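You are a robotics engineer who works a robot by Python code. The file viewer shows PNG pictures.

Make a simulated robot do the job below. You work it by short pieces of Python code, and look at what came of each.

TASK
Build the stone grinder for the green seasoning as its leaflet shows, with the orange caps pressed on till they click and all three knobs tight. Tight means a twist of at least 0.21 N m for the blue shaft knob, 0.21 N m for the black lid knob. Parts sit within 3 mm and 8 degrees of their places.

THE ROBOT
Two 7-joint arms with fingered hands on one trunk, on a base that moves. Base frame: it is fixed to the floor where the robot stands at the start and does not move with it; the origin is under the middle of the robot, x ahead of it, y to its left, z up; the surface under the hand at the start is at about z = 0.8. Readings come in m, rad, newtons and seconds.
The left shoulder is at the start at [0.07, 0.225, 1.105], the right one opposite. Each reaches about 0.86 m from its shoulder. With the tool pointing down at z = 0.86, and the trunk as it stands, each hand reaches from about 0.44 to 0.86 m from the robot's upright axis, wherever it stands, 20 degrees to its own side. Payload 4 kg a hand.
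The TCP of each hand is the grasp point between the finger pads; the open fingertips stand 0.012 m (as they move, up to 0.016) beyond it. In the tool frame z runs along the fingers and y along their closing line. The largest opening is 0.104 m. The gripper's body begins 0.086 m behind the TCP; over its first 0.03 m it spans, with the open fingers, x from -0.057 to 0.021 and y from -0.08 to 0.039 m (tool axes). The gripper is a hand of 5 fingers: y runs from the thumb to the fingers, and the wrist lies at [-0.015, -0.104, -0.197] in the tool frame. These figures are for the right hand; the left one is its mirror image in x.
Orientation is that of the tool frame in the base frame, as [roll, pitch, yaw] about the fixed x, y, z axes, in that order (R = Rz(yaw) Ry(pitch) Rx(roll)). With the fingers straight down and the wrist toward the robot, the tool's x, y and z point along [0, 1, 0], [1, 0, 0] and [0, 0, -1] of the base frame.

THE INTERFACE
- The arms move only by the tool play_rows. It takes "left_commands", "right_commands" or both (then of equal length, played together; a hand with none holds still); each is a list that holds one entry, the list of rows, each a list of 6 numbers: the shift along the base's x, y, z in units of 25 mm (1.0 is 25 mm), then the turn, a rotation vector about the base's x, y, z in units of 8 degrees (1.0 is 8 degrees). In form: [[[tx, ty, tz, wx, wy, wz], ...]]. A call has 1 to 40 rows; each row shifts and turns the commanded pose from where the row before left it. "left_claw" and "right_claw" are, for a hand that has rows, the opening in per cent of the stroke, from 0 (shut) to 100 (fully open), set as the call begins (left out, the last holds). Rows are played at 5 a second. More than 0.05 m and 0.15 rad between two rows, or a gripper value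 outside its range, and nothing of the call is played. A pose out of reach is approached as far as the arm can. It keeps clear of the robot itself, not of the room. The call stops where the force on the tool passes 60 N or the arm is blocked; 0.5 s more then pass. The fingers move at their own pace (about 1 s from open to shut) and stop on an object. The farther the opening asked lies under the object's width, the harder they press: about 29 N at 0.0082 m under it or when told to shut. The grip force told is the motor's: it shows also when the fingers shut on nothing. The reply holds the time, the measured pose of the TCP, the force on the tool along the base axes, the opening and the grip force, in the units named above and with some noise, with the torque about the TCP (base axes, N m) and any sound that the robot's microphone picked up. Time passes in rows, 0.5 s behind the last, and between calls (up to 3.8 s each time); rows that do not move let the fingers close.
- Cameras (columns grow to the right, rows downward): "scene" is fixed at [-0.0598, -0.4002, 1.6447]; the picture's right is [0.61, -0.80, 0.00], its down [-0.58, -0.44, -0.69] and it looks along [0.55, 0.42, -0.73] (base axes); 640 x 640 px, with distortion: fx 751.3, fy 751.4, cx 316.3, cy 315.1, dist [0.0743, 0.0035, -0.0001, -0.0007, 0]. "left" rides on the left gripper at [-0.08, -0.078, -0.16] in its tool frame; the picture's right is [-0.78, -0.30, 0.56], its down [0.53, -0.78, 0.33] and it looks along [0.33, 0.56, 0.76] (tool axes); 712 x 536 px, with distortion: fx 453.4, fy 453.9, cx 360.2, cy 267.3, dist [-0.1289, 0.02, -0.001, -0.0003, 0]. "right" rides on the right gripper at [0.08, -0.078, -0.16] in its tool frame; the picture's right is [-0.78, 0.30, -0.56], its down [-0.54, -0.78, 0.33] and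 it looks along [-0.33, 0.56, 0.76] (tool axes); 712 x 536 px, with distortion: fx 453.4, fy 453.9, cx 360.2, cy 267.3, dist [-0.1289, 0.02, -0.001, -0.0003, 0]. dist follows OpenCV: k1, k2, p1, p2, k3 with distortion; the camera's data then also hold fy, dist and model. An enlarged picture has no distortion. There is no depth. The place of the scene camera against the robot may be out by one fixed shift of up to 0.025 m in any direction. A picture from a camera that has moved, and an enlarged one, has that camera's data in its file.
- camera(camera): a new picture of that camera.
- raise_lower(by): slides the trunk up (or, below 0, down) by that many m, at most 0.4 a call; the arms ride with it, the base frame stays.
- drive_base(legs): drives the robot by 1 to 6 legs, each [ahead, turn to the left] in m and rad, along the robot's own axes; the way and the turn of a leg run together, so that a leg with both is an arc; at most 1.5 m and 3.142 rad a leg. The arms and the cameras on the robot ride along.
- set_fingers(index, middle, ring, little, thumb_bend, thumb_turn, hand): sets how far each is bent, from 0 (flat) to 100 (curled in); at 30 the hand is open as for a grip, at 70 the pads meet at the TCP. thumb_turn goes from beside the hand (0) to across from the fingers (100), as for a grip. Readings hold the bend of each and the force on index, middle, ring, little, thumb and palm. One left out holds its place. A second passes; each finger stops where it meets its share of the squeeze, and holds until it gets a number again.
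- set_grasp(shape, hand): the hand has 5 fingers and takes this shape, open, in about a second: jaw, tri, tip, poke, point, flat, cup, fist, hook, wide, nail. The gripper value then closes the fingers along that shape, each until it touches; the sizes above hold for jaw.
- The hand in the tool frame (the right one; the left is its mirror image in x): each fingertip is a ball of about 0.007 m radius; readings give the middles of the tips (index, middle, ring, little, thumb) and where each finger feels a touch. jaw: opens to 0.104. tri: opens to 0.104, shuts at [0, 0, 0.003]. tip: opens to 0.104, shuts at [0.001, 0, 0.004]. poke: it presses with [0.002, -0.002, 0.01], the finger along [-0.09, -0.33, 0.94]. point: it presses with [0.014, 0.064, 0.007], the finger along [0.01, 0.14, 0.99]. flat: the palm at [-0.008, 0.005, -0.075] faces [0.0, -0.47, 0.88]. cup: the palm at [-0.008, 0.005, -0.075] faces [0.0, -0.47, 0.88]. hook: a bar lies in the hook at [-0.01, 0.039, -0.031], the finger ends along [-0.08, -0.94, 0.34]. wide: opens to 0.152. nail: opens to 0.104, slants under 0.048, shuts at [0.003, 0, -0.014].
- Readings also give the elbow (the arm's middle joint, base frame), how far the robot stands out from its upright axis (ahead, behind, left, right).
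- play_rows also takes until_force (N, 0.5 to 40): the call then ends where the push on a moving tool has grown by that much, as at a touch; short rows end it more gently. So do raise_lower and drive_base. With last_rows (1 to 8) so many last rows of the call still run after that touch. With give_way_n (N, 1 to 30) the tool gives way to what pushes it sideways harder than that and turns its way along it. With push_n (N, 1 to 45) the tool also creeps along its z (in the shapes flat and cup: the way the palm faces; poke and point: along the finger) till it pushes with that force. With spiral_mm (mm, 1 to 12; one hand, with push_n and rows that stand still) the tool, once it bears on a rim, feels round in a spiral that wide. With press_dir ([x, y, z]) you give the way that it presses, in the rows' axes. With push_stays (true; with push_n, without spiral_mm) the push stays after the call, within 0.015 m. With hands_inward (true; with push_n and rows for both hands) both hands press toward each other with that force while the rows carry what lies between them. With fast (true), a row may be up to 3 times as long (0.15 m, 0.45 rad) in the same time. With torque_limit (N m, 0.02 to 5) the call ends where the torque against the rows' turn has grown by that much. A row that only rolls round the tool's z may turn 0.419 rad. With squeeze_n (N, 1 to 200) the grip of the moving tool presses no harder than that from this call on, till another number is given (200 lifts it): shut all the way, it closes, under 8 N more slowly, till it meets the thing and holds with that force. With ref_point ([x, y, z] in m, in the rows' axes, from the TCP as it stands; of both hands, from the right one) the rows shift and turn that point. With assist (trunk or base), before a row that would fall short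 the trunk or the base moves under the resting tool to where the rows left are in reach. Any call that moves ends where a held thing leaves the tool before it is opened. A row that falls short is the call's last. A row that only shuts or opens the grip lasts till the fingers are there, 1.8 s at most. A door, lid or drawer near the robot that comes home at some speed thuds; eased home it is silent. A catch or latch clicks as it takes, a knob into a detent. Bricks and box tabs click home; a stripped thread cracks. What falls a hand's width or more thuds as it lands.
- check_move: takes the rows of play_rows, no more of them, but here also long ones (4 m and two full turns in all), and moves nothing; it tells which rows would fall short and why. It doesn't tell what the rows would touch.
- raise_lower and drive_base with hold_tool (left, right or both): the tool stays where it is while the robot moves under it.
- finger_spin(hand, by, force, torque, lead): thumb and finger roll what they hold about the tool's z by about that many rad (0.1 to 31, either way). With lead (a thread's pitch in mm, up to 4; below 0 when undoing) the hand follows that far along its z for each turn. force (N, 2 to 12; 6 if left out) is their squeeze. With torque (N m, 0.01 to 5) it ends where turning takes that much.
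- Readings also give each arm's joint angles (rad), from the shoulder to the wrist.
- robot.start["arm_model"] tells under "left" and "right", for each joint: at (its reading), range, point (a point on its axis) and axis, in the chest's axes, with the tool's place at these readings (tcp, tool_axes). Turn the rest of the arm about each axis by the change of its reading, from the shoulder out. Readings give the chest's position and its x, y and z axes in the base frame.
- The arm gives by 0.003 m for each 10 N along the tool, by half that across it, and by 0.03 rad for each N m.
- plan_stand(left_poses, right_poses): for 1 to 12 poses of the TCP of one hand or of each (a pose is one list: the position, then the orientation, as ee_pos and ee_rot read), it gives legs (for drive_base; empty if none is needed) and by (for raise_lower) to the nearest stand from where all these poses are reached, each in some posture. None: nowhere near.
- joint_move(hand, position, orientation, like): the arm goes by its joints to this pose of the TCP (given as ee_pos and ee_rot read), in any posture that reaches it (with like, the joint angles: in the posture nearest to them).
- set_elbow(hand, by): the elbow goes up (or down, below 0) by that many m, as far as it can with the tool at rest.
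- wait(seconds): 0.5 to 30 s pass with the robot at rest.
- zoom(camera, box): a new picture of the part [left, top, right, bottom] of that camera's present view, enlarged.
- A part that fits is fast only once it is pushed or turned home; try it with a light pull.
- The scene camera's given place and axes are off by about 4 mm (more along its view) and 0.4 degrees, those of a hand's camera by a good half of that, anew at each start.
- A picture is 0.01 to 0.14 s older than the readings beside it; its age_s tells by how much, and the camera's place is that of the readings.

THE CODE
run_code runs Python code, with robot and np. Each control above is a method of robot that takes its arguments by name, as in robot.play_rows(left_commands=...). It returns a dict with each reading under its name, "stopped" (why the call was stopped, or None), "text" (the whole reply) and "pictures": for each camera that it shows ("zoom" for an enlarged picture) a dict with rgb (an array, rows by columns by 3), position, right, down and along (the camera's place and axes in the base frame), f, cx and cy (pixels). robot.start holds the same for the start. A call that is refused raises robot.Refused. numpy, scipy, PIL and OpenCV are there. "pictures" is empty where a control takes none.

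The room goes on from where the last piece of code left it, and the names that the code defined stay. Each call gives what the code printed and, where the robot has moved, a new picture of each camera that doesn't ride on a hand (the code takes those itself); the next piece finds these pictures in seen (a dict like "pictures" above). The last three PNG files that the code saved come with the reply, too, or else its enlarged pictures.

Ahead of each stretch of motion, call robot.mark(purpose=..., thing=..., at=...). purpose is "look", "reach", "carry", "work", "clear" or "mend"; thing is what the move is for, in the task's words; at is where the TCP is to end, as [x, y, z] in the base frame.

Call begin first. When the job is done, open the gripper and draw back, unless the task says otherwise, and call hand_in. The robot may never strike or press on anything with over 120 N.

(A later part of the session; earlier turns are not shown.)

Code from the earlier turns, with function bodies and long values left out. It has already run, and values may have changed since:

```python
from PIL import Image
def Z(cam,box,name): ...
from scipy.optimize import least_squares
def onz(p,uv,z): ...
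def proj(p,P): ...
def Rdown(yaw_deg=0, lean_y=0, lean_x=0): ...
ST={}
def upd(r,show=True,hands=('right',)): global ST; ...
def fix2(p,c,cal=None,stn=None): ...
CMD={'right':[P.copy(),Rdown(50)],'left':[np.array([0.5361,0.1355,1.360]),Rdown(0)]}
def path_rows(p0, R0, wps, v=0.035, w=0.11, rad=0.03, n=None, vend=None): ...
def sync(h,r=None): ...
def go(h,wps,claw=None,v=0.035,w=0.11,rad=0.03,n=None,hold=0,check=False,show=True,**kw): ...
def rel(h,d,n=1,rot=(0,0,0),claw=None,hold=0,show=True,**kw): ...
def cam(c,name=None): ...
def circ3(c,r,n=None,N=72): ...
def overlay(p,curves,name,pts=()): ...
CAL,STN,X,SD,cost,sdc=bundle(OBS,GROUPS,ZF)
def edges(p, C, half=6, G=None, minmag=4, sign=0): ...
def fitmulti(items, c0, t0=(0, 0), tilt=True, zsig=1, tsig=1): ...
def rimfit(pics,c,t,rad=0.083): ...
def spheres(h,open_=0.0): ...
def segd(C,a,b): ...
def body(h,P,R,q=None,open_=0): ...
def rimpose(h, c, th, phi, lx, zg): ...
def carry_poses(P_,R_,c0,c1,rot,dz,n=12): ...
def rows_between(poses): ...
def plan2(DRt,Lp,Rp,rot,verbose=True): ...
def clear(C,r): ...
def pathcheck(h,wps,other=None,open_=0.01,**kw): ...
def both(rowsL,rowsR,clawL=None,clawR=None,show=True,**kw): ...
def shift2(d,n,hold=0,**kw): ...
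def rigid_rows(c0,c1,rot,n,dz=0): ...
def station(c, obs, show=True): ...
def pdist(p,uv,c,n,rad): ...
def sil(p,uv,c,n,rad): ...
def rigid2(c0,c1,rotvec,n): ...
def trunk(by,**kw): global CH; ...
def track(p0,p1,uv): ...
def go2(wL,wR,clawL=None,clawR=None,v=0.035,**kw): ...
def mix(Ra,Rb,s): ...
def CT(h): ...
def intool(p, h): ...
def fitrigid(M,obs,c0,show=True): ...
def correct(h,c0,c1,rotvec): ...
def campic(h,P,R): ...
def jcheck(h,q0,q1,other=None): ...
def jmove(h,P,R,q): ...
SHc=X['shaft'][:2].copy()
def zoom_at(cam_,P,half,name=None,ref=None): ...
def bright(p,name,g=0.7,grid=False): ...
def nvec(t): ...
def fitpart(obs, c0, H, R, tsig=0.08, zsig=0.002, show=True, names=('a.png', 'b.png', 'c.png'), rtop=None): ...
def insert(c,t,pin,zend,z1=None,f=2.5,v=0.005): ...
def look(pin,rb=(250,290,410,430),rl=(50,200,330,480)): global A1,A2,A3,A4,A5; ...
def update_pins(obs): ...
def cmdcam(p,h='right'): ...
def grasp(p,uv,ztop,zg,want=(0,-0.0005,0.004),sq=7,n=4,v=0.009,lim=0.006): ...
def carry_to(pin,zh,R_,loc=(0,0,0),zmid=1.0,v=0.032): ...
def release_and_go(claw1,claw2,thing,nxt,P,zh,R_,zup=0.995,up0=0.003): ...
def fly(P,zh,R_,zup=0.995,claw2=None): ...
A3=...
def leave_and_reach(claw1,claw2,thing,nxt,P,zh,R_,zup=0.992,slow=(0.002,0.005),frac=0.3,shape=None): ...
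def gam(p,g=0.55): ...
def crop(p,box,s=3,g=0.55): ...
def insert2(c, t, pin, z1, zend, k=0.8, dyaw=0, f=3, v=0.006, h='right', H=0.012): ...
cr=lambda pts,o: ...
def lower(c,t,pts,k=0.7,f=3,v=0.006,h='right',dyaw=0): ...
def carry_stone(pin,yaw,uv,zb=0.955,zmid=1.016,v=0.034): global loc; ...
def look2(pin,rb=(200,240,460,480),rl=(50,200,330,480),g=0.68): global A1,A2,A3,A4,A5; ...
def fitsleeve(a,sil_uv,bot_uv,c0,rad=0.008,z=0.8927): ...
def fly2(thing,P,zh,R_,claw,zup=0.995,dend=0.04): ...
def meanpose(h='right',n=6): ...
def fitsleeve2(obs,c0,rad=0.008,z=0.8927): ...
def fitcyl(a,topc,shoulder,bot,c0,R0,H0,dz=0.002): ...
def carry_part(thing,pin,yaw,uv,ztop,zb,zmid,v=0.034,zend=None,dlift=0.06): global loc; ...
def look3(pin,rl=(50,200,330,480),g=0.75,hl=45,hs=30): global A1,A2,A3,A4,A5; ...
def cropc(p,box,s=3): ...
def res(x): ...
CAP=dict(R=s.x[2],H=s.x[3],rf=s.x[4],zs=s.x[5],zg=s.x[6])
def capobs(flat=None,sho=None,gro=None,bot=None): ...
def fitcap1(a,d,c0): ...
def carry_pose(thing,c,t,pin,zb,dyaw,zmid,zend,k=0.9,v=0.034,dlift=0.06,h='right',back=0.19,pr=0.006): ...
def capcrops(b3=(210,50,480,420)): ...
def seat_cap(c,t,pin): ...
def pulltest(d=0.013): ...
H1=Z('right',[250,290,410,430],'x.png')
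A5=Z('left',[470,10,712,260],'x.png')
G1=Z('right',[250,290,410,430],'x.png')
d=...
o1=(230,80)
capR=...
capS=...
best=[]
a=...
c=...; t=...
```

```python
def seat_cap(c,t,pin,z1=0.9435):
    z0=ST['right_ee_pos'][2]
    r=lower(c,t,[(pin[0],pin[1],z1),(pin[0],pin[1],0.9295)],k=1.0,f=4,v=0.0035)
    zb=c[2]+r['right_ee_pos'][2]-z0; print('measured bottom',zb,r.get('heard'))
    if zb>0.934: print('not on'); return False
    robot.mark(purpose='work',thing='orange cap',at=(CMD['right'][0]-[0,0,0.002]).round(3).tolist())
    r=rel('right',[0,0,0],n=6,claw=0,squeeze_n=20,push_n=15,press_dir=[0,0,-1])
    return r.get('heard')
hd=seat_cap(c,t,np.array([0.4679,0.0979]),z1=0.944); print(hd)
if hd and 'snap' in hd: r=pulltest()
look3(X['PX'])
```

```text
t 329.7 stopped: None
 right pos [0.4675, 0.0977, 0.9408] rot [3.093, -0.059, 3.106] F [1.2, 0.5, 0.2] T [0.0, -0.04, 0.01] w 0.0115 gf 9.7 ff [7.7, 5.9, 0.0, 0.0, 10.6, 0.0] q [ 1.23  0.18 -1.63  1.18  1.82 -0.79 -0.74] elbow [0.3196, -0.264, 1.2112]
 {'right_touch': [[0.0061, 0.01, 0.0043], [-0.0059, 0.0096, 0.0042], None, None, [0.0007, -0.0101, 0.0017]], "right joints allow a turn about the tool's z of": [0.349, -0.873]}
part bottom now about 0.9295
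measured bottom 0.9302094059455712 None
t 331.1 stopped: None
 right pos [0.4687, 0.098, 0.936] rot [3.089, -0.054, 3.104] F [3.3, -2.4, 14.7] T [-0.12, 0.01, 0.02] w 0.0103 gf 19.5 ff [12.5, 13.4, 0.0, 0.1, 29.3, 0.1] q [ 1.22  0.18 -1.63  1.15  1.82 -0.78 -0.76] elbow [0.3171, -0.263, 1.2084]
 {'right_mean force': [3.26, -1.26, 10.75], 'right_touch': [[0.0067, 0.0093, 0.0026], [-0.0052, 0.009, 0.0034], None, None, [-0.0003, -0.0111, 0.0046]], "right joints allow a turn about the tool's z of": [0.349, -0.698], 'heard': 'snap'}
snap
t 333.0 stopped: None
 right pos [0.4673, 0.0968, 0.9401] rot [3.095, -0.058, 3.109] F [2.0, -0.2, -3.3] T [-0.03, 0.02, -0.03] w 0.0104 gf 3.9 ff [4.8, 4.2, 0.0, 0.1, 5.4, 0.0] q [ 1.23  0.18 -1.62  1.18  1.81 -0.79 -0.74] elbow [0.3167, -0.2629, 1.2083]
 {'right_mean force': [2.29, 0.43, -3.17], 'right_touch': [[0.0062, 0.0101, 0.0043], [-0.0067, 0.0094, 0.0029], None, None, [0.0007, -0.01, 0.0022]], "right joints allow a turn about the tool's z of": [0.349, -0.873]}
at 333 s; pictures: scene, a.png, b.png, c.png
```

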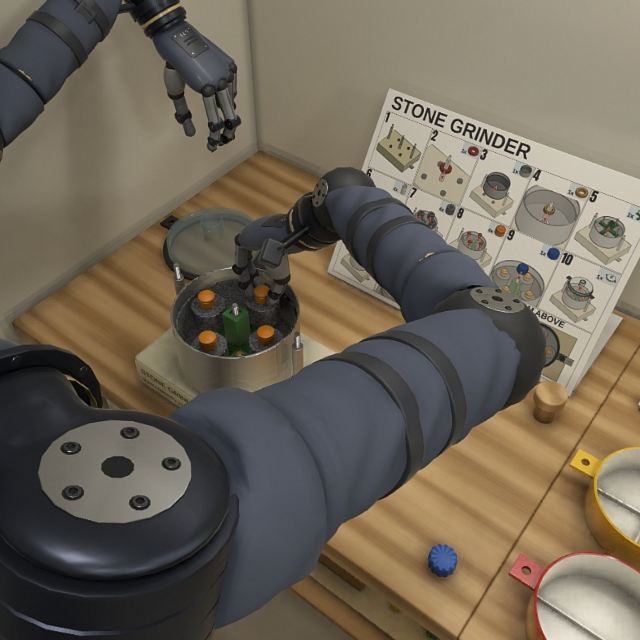

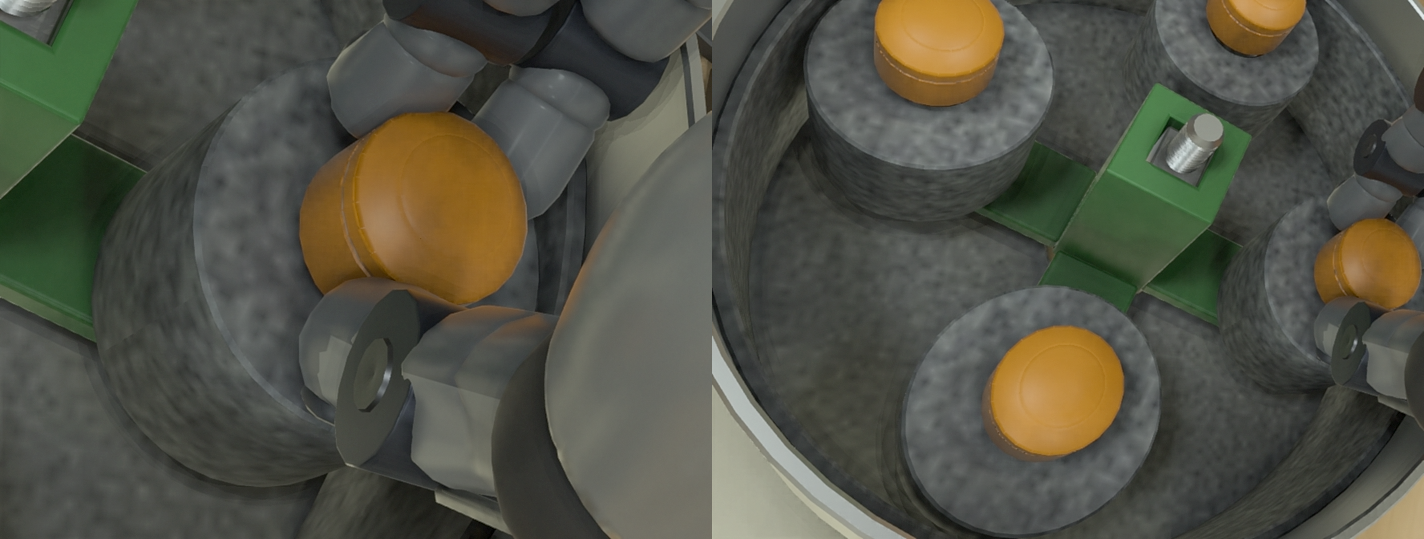

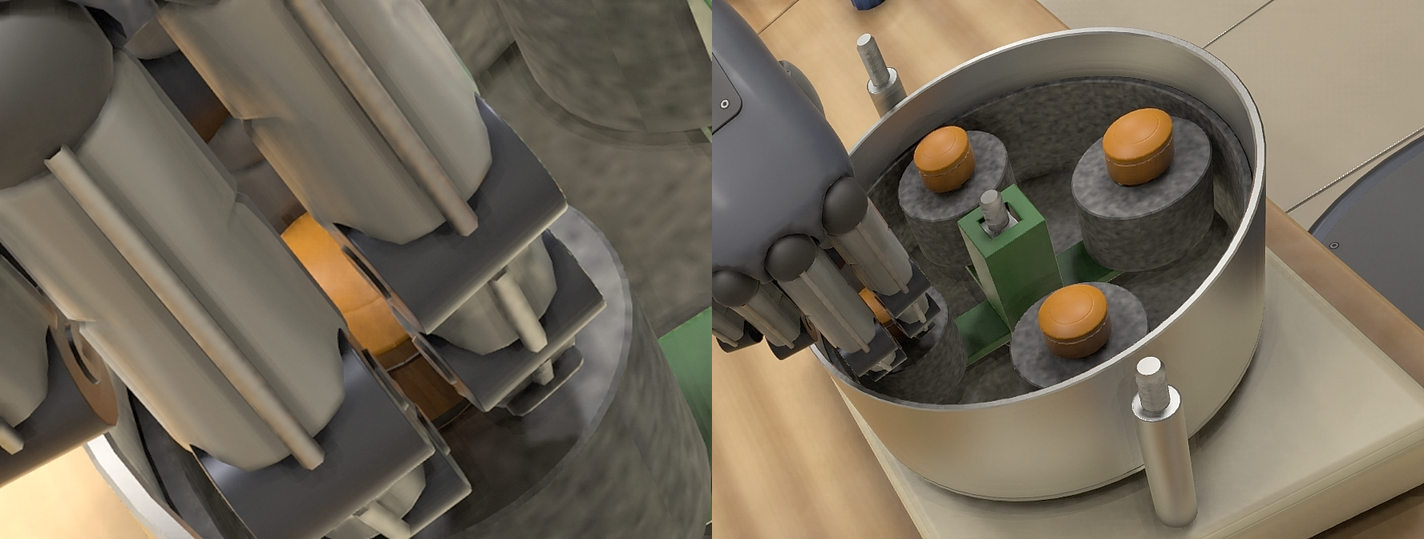

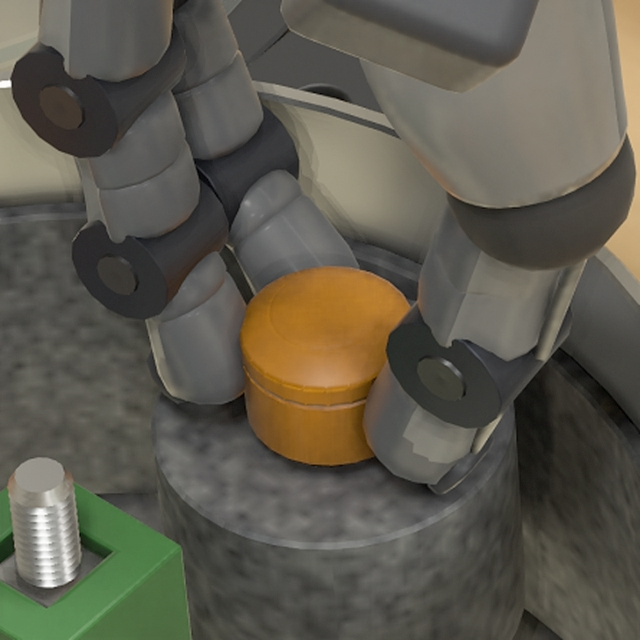

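```python
def leave_shape_reach(claw1,claw2,thing,nxt,P,zh,R_,shape,zup=1.0,slow=(0.001,0.004),h='right',d0=0.045):
    p0,R0=CMD[h]; tgt=np.r_[P[:2],zh]; u=(tgt-p0)*[1,1,0];D=np.linalg.norm(u);u/=D
    mid=np.r_[(p0+u*d0)[:2],zup+0.004]; Rm=mix(R0,R_,0.25)
    wA=[(np.r_[p0[:2],zup],None),(mid,Rm)]
    wB=[(np.r_[(tgt-0.05*u)[:2],zup-0.02],mix(R0,R_,0.85)),(np.r_[tgt[:2],zh+0.04],R_),(tgt,R_)]
    pc=pathcheck(h,wA+wB,open_=0.05);print(pc)
    assert pc[0]['margin']>0.03 and pc[0]['err']>-0.002 and pc[0]['pR']>-0.002
    robot.mark(purpose='clear',thing=thing,at=mid.round(3).tolist())
    rows0=[[0,0,s/0.025,0,0,0] for s in slow]
    rows,p,R1=path_rows(p0+[0,0,sum(slow)],R0,wA,0.03,0.11,0.02)
    r=upd(robot.play_rows(**{h+'_commands':[rows0+rows],h+'_claw':float(claw1)}),True,(h,))
    if r['stopped']: sync(h); return r
    CMD[h]=[p,R1]
    robot.mark(purpose='reach',thing=nxt,at=np.array(P).round(3).tolist())
    if shape: upd(robot.set_grasp(shape=shape,hand=h),False,(h,))
    return go(h,wB,claw=claw2,rad=0.03,hold=1)
r=leave_shape_reach(24,50,'orange cap','blue knob',np.array([0.351,-0.2652,0.8145]),0.845,Rdown(45),'tip')
print(r['right_fingertips'])
H1=Z('right',[230,270,430,450],'x.png'); A5=Z('left',[470,10,712,260],'x.png')
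Image.fromarray(np.hstack([gam(H1,0.6),gam(A5,0.75)])).save('a.png'); HW=cam('right','b.png'); SB=Z('scene',[400,520,480,600],'c.png')
```

```text
({'wall': 0.322, 'pL': 0.092, 'pR': 0.024, 'sh': 0.062, 'margin': 0.4, 'err': -0.0006}, array([ 1.03,  1.2 , -1.86,  1.88,  0.8 , -0.27,  0.33]), array([ 0.126, -0.525,  1.241]), 19)
t 335.0 stopped: None
 right pos [0.4535, 0.0554, 1.0039] rot [3.109, -0.046, 2.917] F [0.0, 0.1, -0.3] T [-0.03, 0.01, 0.04] w 0.0256 gf 0.1 ff [0.1, 0.1, 0.0, 0.0, 0.1, 0.0] q [ 1.39  0.39 -1.7   1.54  1.63 -0.71 -0.27] elbow [0.3177, -0.33, 1.2617]
 {"right joints allow a turn about the tool's z of": [3.316, -1.92]}
t 339.6 stopped: None
 right pos [0.3503, -0.2664, 0.8464] rot [-3.138, -0.003, 2.364] F [-0.1, -0.3, 0.7] T [0.02, 0.02, 0.03] w 0.0506 gf 0.1 ff [0.0, 0.0, 0.1, 0.0, 0.0, 0.0] q [ 1.05  1.19 -1.88  1.87  0.82 -0.27  0.32] elbow [0.1301, -0.526, 1.2444]
 {"right joints allow a turn about the tool's z of": [2.793, 0.0]}
[[-0.0002, 0.0329, 0.0048], [-0.0087, -0.0039, -0.0474], [-0.0247, -0.0073, -0.0554], [-0.037, -0.0088, -0.0624], [0.0009, -0.0345, 0.0034]]
at 340 s; pictures: scene, a.png, b.png, c.png
```

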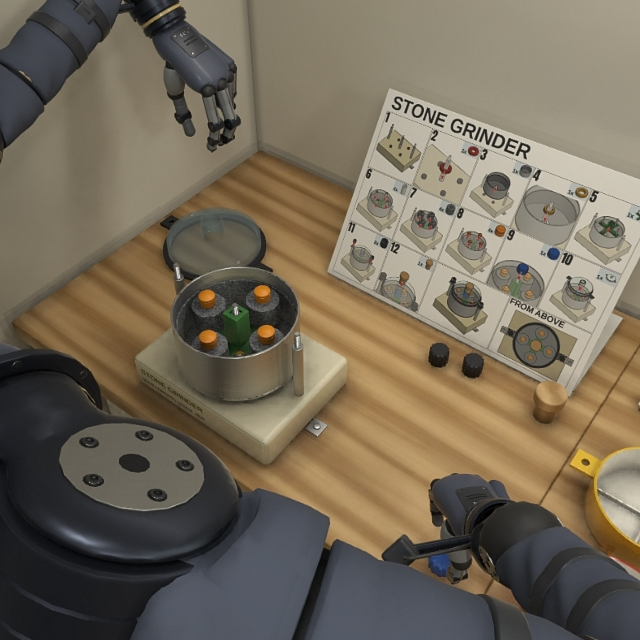

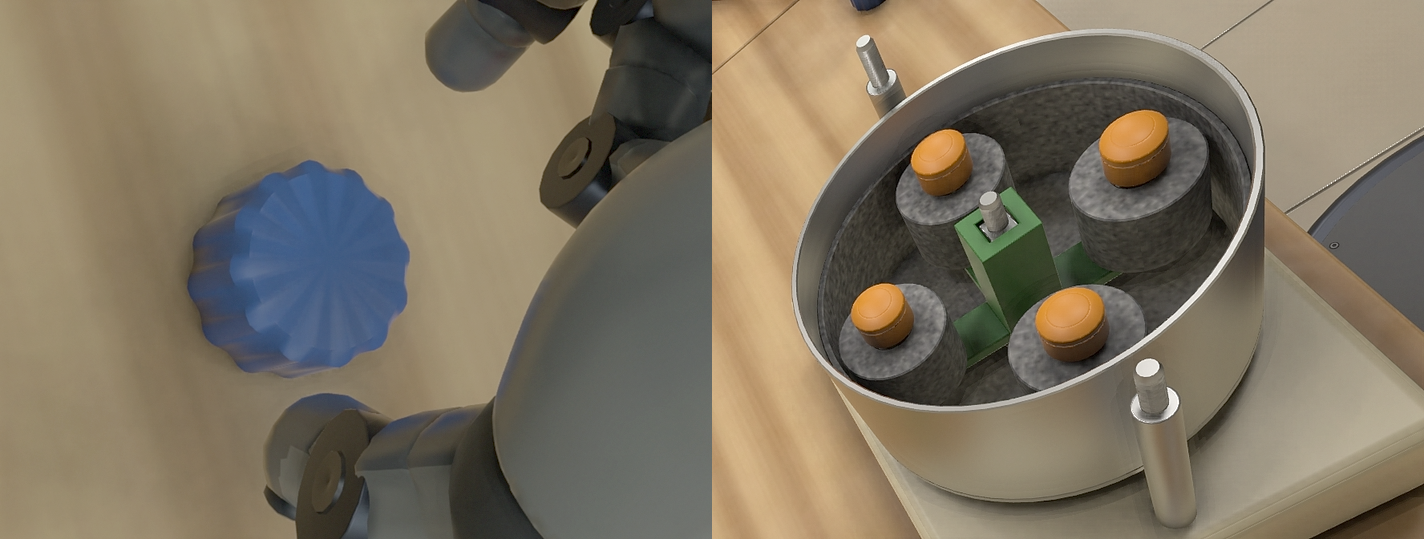

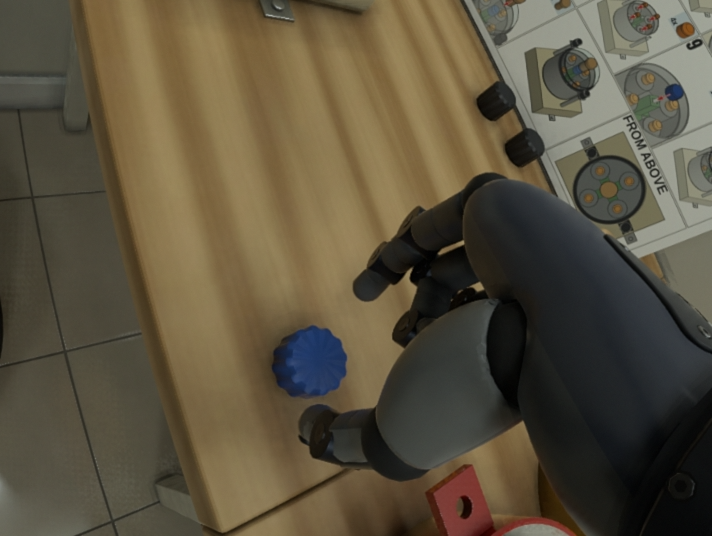

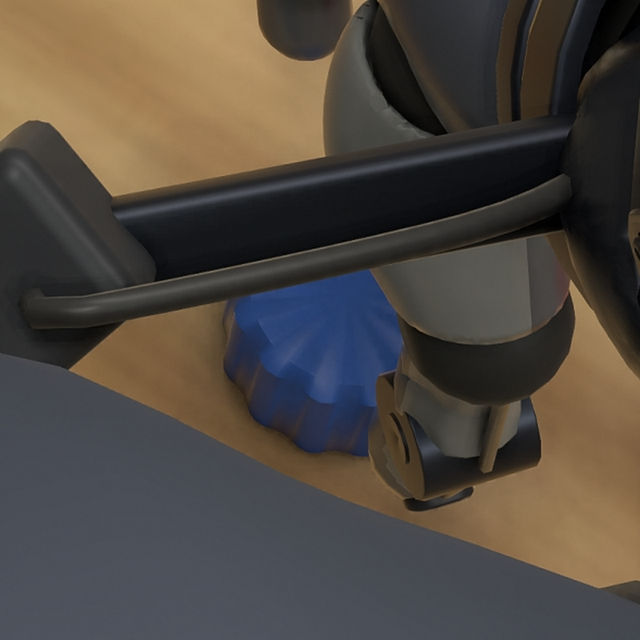

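```python
CMD['right'][0]=(CMD['right'][0]+np.array(ST['right_ee_pos'],float))/2
a=cmdcam(H1)
sho=[(231,275),(238,222),(268,177),(313,160),(358,175),(392,208),(410,255),(407,302),(378,348),(335,365),(285,357),(247,322)]
bot=[(188,288),(194,238),(204,335),(245,372),(290,378)]
def res(x):
    c=np.r_[x[:2],0.8]; return np.r_[proj(a,c+[0,0,x[3]])[0]-(328,265),pdist(a,sho,c+[0,0,x[4]],(0,0),x[2]),pdist(a,bot,c,(0,0),x[2])]
s=least_squares(res,[0.351,-0.265,0.016,0.02,0.018],x_scale=0.001); print(s.x.round(5),s.fun.round(1)); BK=dict(R=s.x[2],H=s.x[3],zs=s.x[4]); cB=s.x[:2]
for uv in sho:
    P=onz(a,uv,0.8+BK['zs']); print(round(np.degrees(np.arctan2(P[1]-cB[1],P[0]-cB[0]))),end=' ')
print(CMD['right'][0])
```

```text
[ 0.3516 -0.2667  0.0165  0.0172  0.0164] [-1.3 -3.6  0.8 -1.7  0.   1.9 -0.3  0.3  0.7  0.2 -0.8 -2.7  0.4  2.  -0.2  0.4 -0.1  0.1 -0.5]
169 140 107 75 45 16 -13 -41 -75 -105 -136 -165 [ 0.3507 -0.2658  0.8457]
at 340 s; pictures: none, as the robot has not moved
```

```python
R_=Rdown(31); p0=CMD['right'][0]; T=cB-(R_@np.array([0.0004,-0.0005,0]))[:2]
go('right',[(np.r_[T,p0[2]-0.014],R_),(np.r_[T,0.8135],None)],v=0.009,w=0.09,rad=0.004,show=False)
r=rel('right',[0,0,0],n=4,claw=0,squeeze_n=8); print(r['right_fingertips'])
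G1=Z('right',[230,270,430,450],'x.png'); Image.fromarray(gam(G1,0.55)).save('a.png')
```

```text
t 343.7 stopped: None
 right pos [0.352, -0.2666, 0.8135] rot [-3.139, 0.001, 2.118] F [0.3, -0.9, -0.1] T [-0.02, 0.0, -0.01] w 0.0254 gf 7.7 ff [7.9, 0.0, 0.0, 0.0, 7.8, 0.0] q [ 0.67  1.15 -1.53  1.85  0.35 -0.41  0.83] elbow [0.1081, -0.5187, 1.1977]
 {'right_mean force': [0.01, 0.16, -0.03], 'right_touch': [[0.0003, 0.0153, 0.004], None, None, None, [-0.0003, -0.0165, 0.0028]], "right joints allow a turn about the tool's z of": [2.618, -0.349]}
[[0.0007, 0.0198, 0.0045], [-0.0089, -0.0026, -0.054], [-0.0243, -0.0069, -0.0622], [-0.0353, -0.0065, -0.0676], [-0.0002, -0.0207, 0.0036]]
at 344 s; pictures: scene, x.png, a.png
```

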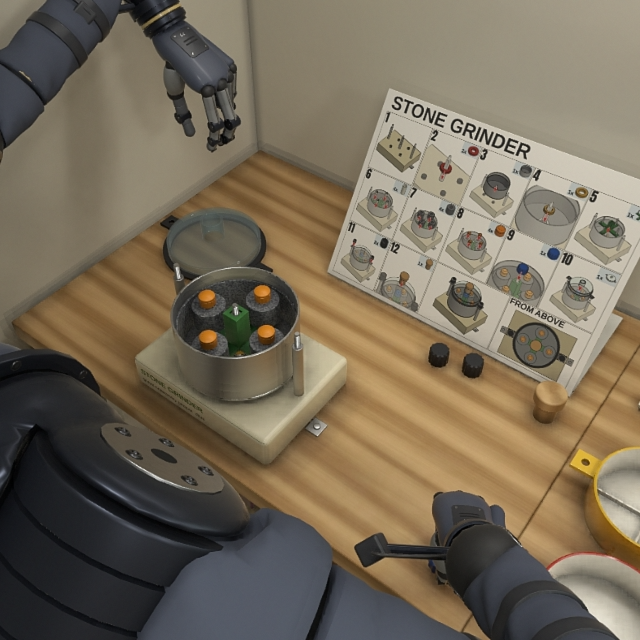

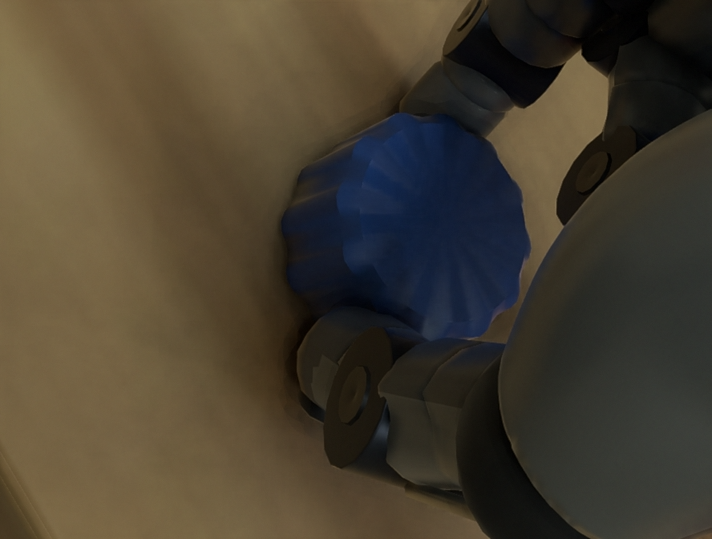

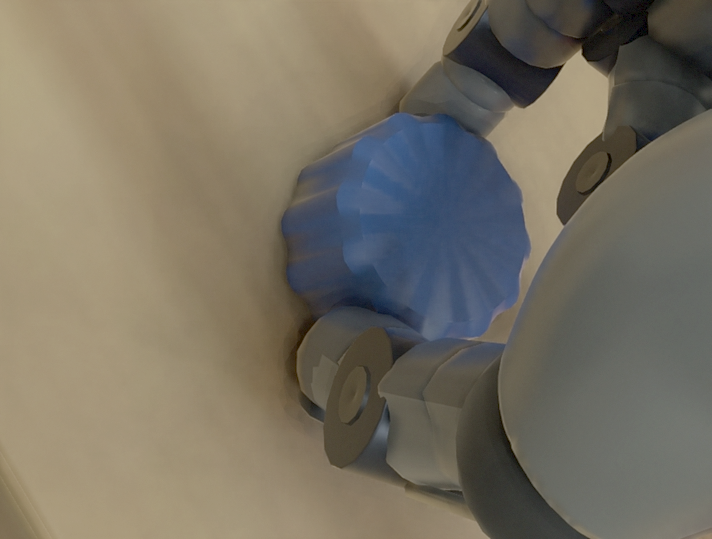

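```python
def fitk(a,topc,sho,bot,c0,K):
    def res(x):
        c=x[:3];t=x[3:5];n=nvec(t)
        return np.r_[(proj(a,c+n*K['H'])[0]-topc)*0.4,pdist(a,sho,c+n*K['zs'],t,K['R']),pdist(a,bot,c,t,K['R']),(x[2]-c0[2])/0.001]
    s=least_squares(res,np.r_[c0,0,0],x_scale=0.001); print('bottom',s.x[:3],'tilt',np.degrees(s.x[3:]),s.fun.round(1)); return s.x[:3],s.x[3:]
c,t=fitk(cmdcam(G1),(440,222),[(337,195),(343,245),(357,148),(398,114),(445,116),(492,143),(521,192),(530,245),(518,297),(483,334)],[(282,222),(288,275),(302,170)],np.r_[cB,0.8],BK)
print(CMD['right'][1].T@(c-CMD['right'][0]))
```

```text
bottom [ 0.3531 -0.2682  0.8004] tilt [0.2115 0.2951] [ 0.7  0.1  1.9 -1.1 -1.1  0.9 -1.3  0.9 -0.3 -0.3  0.4  0.7  0.2 -0.8  0.6  0.4]
[-0.0017  0.      0.0131]
at 344 s; pictures: none, as the robot has not moved
```

```python
r=carry_pose('blue knob',c,t,X['shaft'],0.965,14,1.003,0.944,k=0.0)
def look4(pin,g=0.7,hl=45,hs=30,rl=(50,200,330,480)):
    global A1,A2,A3,A4,A5
    cam('right');A1=Z('right',[230,270,430,450],'x1.png');A2=Z('right',list(rl),'x2.png')
    A3=zoom_at('left',np.array(pin)+[0,0,0.005],hl);A4=zoom_at('scene',np.array(pin)+[0,0,0.005],hs);A5=Z('left',[470,10,712,260],'x5.png')
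    Image.fromarray(np.hstack([gam(A1,g),gam(A2,g)])).save('a.png');Image.fromarray(np.hstack([gam(A3,g),gam(A5,g)])).save('b.png');Image.fromarray(gam(A4,g)).save('c.png')
look4(X['shaft'])
```

```text
({'wall': 0.319, 'pL': 0.098, 'pR': 0.033, 'sh': 0.016, 'margin': 0.31, 'err': -0.0003}, array([ 1.12,  0.27, -1.51,  1.75,  0.7 , -1.1 ,  0.78]), array([ 0.302, -0.293,  1.178]), 17)
t 347.7 stopped: None
 right pos [0.4154, 0.1017, 0.9782] rot [-3.138, 0.003, 2.361] F [0.9, 0.0, -0.7] T [0.0, 0.0, 0.0] w 0.0253 gf 8.2 ff [7.5, 0.0, 0.0, 0.0, 7.6, 0.0] q [ 1.11  0.26 -1.5   1.74  0.69 -1.1   0.78] elbow [0.2989, -0.292, 1.1767]
 {'right_touch': [[-0.0004, 0.0148, 0.0037], None, None, None, [0.001, -0.0161, 0.0031]], "right joints allow a turn about the tool's z of": [2.094, -2.269]}
at 348 s; pictures: scene, a.png, b.png, c.png
```

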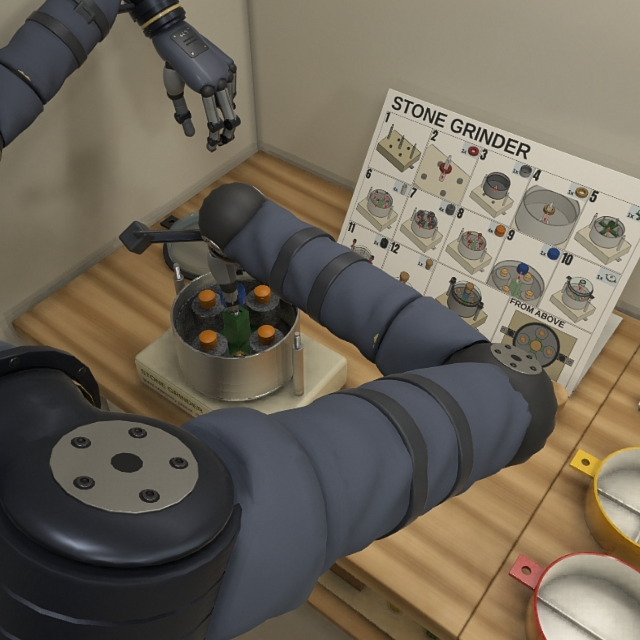

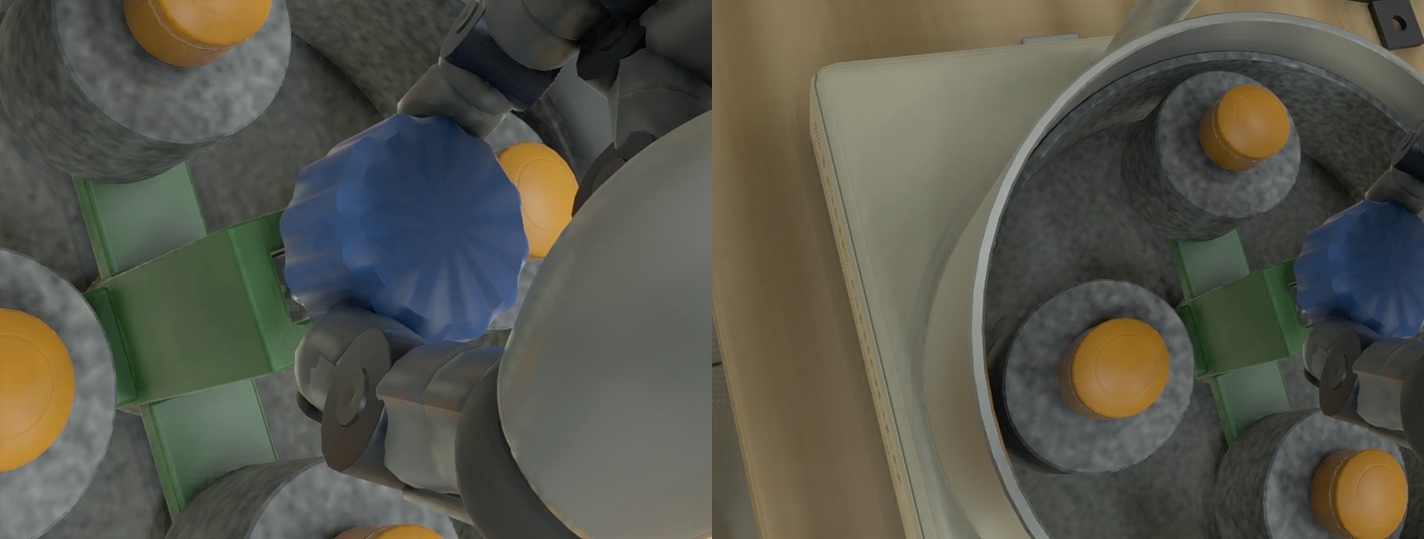

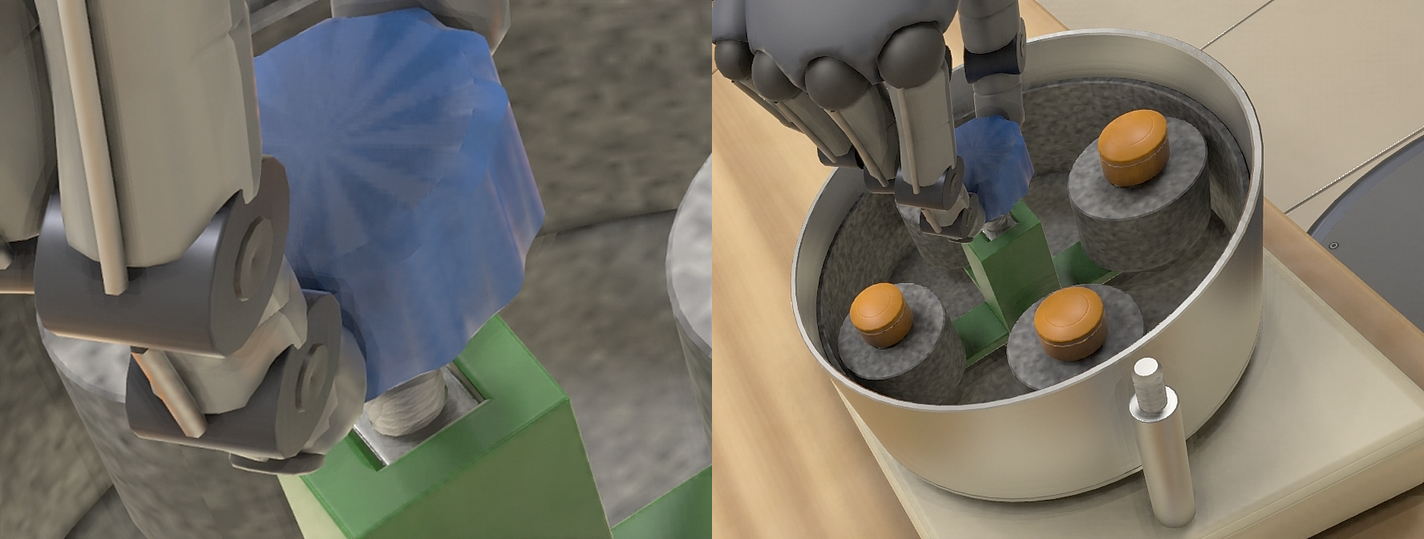

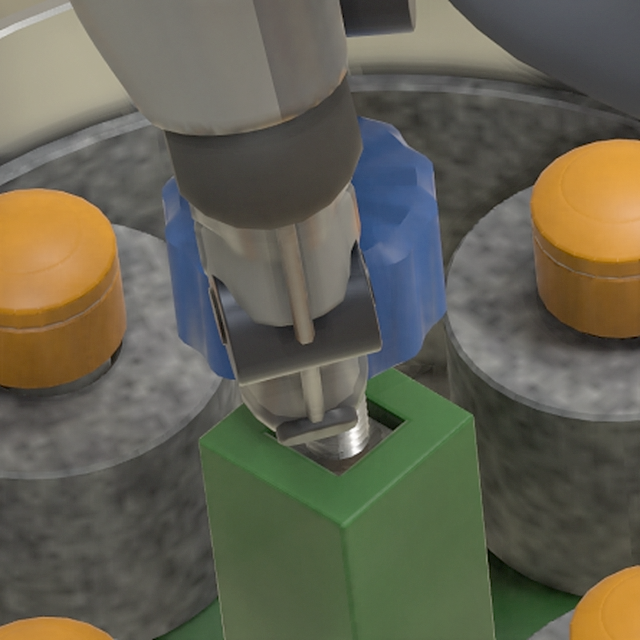

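```python
Rk=BK['R']
c,t=fitpart([(A1,'R',{'topc':(438,224),'top':(Rk,[(337,195),(343,247),(357,148),(398,114),(445,116),(492,143),(521,192),(529,247),(518,299),(483,337)],BK['zs']-BK['H']),'bot':(Rk,[(280,222),(286,277),(302,170)])}),(A5,'L',{'lm':{'postL':(434,367)}}),
  (A3,'L',{'topc':(322,148),'top':(Rk,[(487,40),(507,100),(418,8)],BK['zs']-BK['H']),'bot':(Rk,[(545,215),(522,285),(457,358),(383,393)]),'cyl':('shaft',0.004,[(443,372),(447,400)])}),
  (A4,'S',{'side':[(163,200),(178,325),(434,175),(445,305)],'bot':(Rk,[(185,345),(225,378),(410,362),(444,318)]),'cyl':('shaft',0.004,[(366,410),(369,435)])})],np.r_[SHc,0.965],BK['H'],Rk,tsig=0.1,zsig=0.0015)
print(X['shaft'])
for P_,cn,nm in((A1,'R','a.png'),(A3,'L','b.png'),(A4,'S','c.png')):
    overlay(fix2(P_,cn),[circ3(c,Rk,t,90),circ3(c+nvec(t)*BK['zs'],Rk,t,90),circ3(np.r_[SHc,0.942],0.004,(0,0),40)],nm,pts=[c+nvec(t)*BK['H']])
```

```text
bottom [0.4161 0.0988 0.9666] tilt [0.7 0.3] sd [0.2  0.24 0.29] [0.7 0.5]
  R topc [3, 0] | R top [1, -2, -1, 1, -1, 1, 0, -2, 0, 1] | R bot [0, -1, -1] | L lm [0, 0] | L topc [-2, 0] | L top [-1, 0, 0] | L bot [1, 0, 2, -3] | L cyl [0, -4] | S side [-4, -4, -6, -6] | S bot [0, -1, 0, 0] | S cyl [-2, -2]
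[0.4163 0.0972 0.9586]
at 348 s; pictures: a.png, b.png, c.png
```

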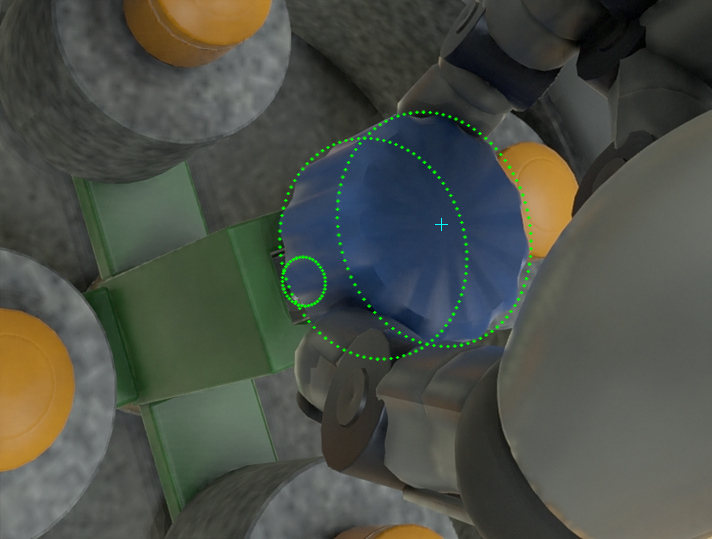

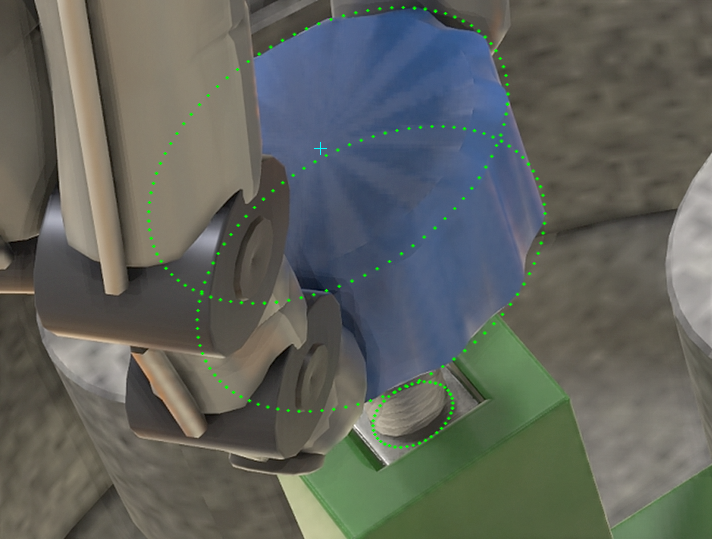

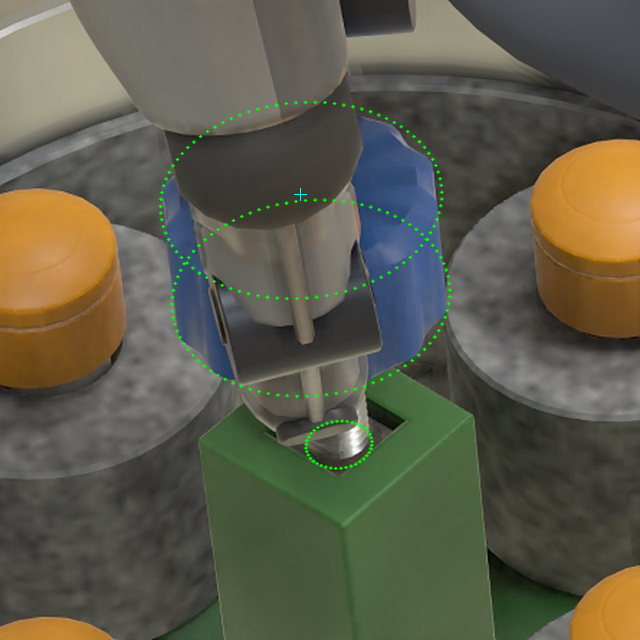

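```python
z0=ST['right_ee_pos'][2]
r=lower(c,t,[(0.4163,0.0972,0.962),(0.4163,0.0972,0.9445)],k=0.7,f=2.5,v=0.0035)
print('measured bottom',c[2]+r['right_ee_pos'][2]-z0); look4(X['shaft'])
```

```text
t 349.9 stopped: stopped in row 8 (right hand): the force on the tool changed by as much as was asked; the commanded pose now lies on the row's line, as far along as the tool got
 right pos [0.4139, 0.0988, 0.9619] rot [-3.139, 0.009, 2.361] F [-0.3, 0.1, -1.3] T [0.06, -0.05, 0.03] w 0.0251 gf 8.0 ff [8.2, 0.0, 0.0, 0.1, 7.7, 0.0] q [ 1.09  0.26 -1.53  1.72  0.66 -1.07  0.78] elbow [0.2974, -0.2906, 1.1712]
 {'right_touch': [[-0.0003, 0.0153, 0.0037], None, None, None, [-0.0001, -0.0155, 0.0032]], "right joints allow a turn about the tool's z of": [2.094, -2.269], 'stopped in row 8 (right hand)': "the force on the tool changed by as much as was asked; the commanded pose now lies on the row's line, as far along as the tool got"}
part bottom now about 0.9504
measured bottom 0.9502795639853157
at 350 s; pictures: scene, a.png, b.png, c.png
```

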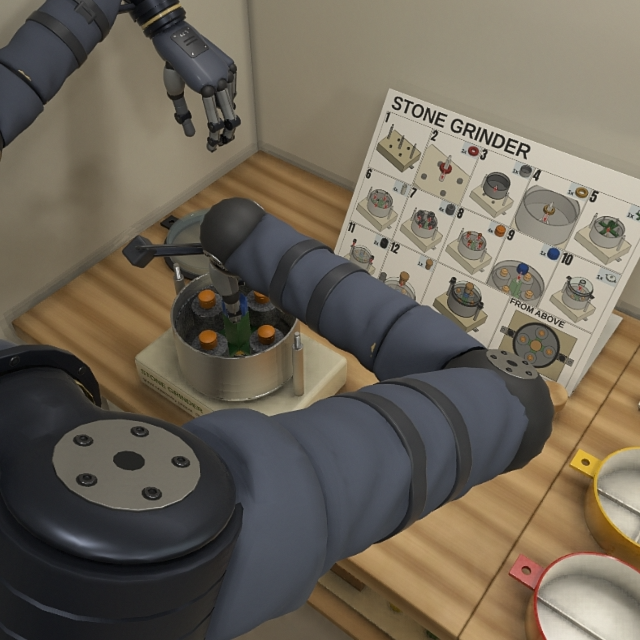

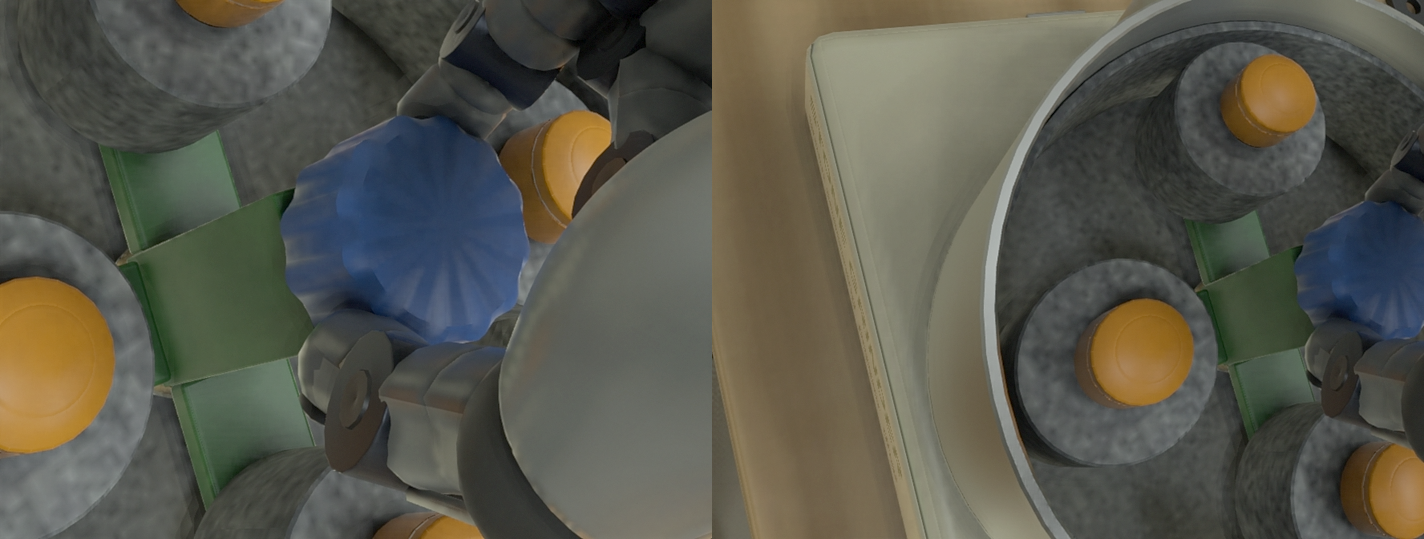

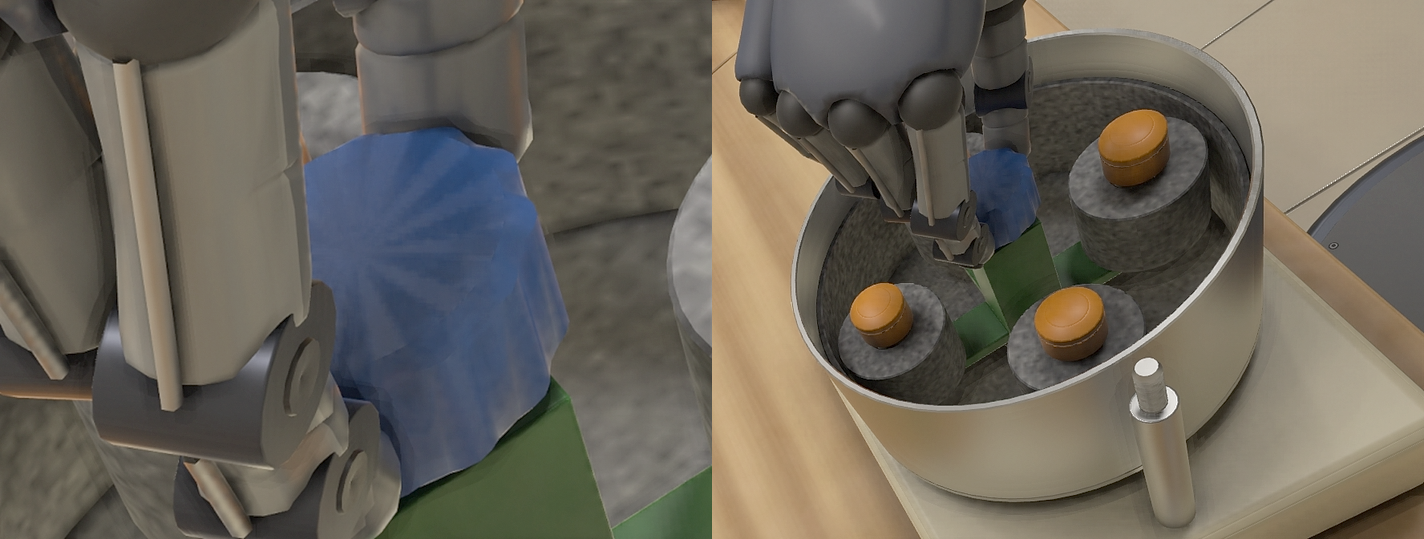

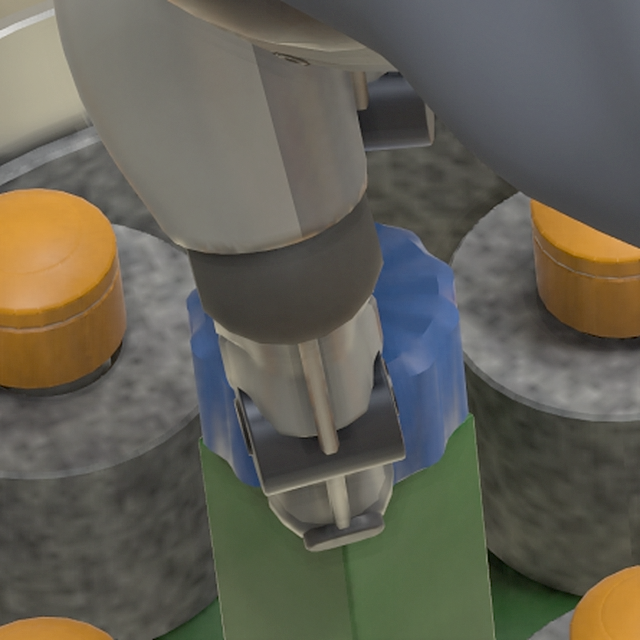

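```python
robot.mark(purpose='work',thing='blue knob',at=[0.415,0.099,0.957])
r=robot.finger_spin(hand='right',by=6.3,force=6,torque=0.3,lead=1.5); upd(r,True,('right',)); print(r['text'][-700:])
look4(X['shaft'])
```

```text
t 368.4 stopped: None
 right pos [0.4148, 0.0983, 0.958] rot [-3.137, 0.009, 2.361] F [0.1, 0.2, -0.2] T [0.01, 0.0, 0.03] w 0.0332 gf 0.1 ff [0.1, 0.1, 0.0, 0.0, 0.1, 0.0] q [ 1.09  0.26 -1.53  1.72  0.66 -1.07  0.78] elbow [0.2982, -0.2883, 1.1687]
 {'fingers rolled': 6.266, 'strokes': 9}

right_gripper_force: 0.1
right_shape: tip
right_bend: [57.0, 95.0, 97.0, 98.0, 58.0, 100.0]
right_finger forces: [0.1, 0.1, 0.0, 0.0, 0.1, 0.0]
right_fingertips: [[0.007, 0.0231, 0.004], [-0.0094, -0.0026, -0.051], [-0.0249, -0.0065, -0.0589], [-0.0378, -0.0064, -0.0654], [-0.0071, -0.0244, 0.003]]
right_joint angles: [1.091, 0.257, -1.534, 1.716, 0.656, -1.07, 0.782]
right_elbow: [0.2982, -0.2883, 1.1687]
trunk travel left (down, up): [-0.816, 0.124]
robot x, y, heading: [-0.0588, 0.0013, -0.0]
stands out: [0.679, 0.27, 0.43, 0.344]
chest position: [-0.0595, 0.0005, 1.3211]
chest axes: [[1.0, 0.0001, -0.0003], [-0.0001, 1.0, -0.0001], [0.0003, 0.0001, 1.0]]
fingers rolled: 6.266
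strokes: 9
at 368 s; pictures: scene, a.png, b.png, c.png
```

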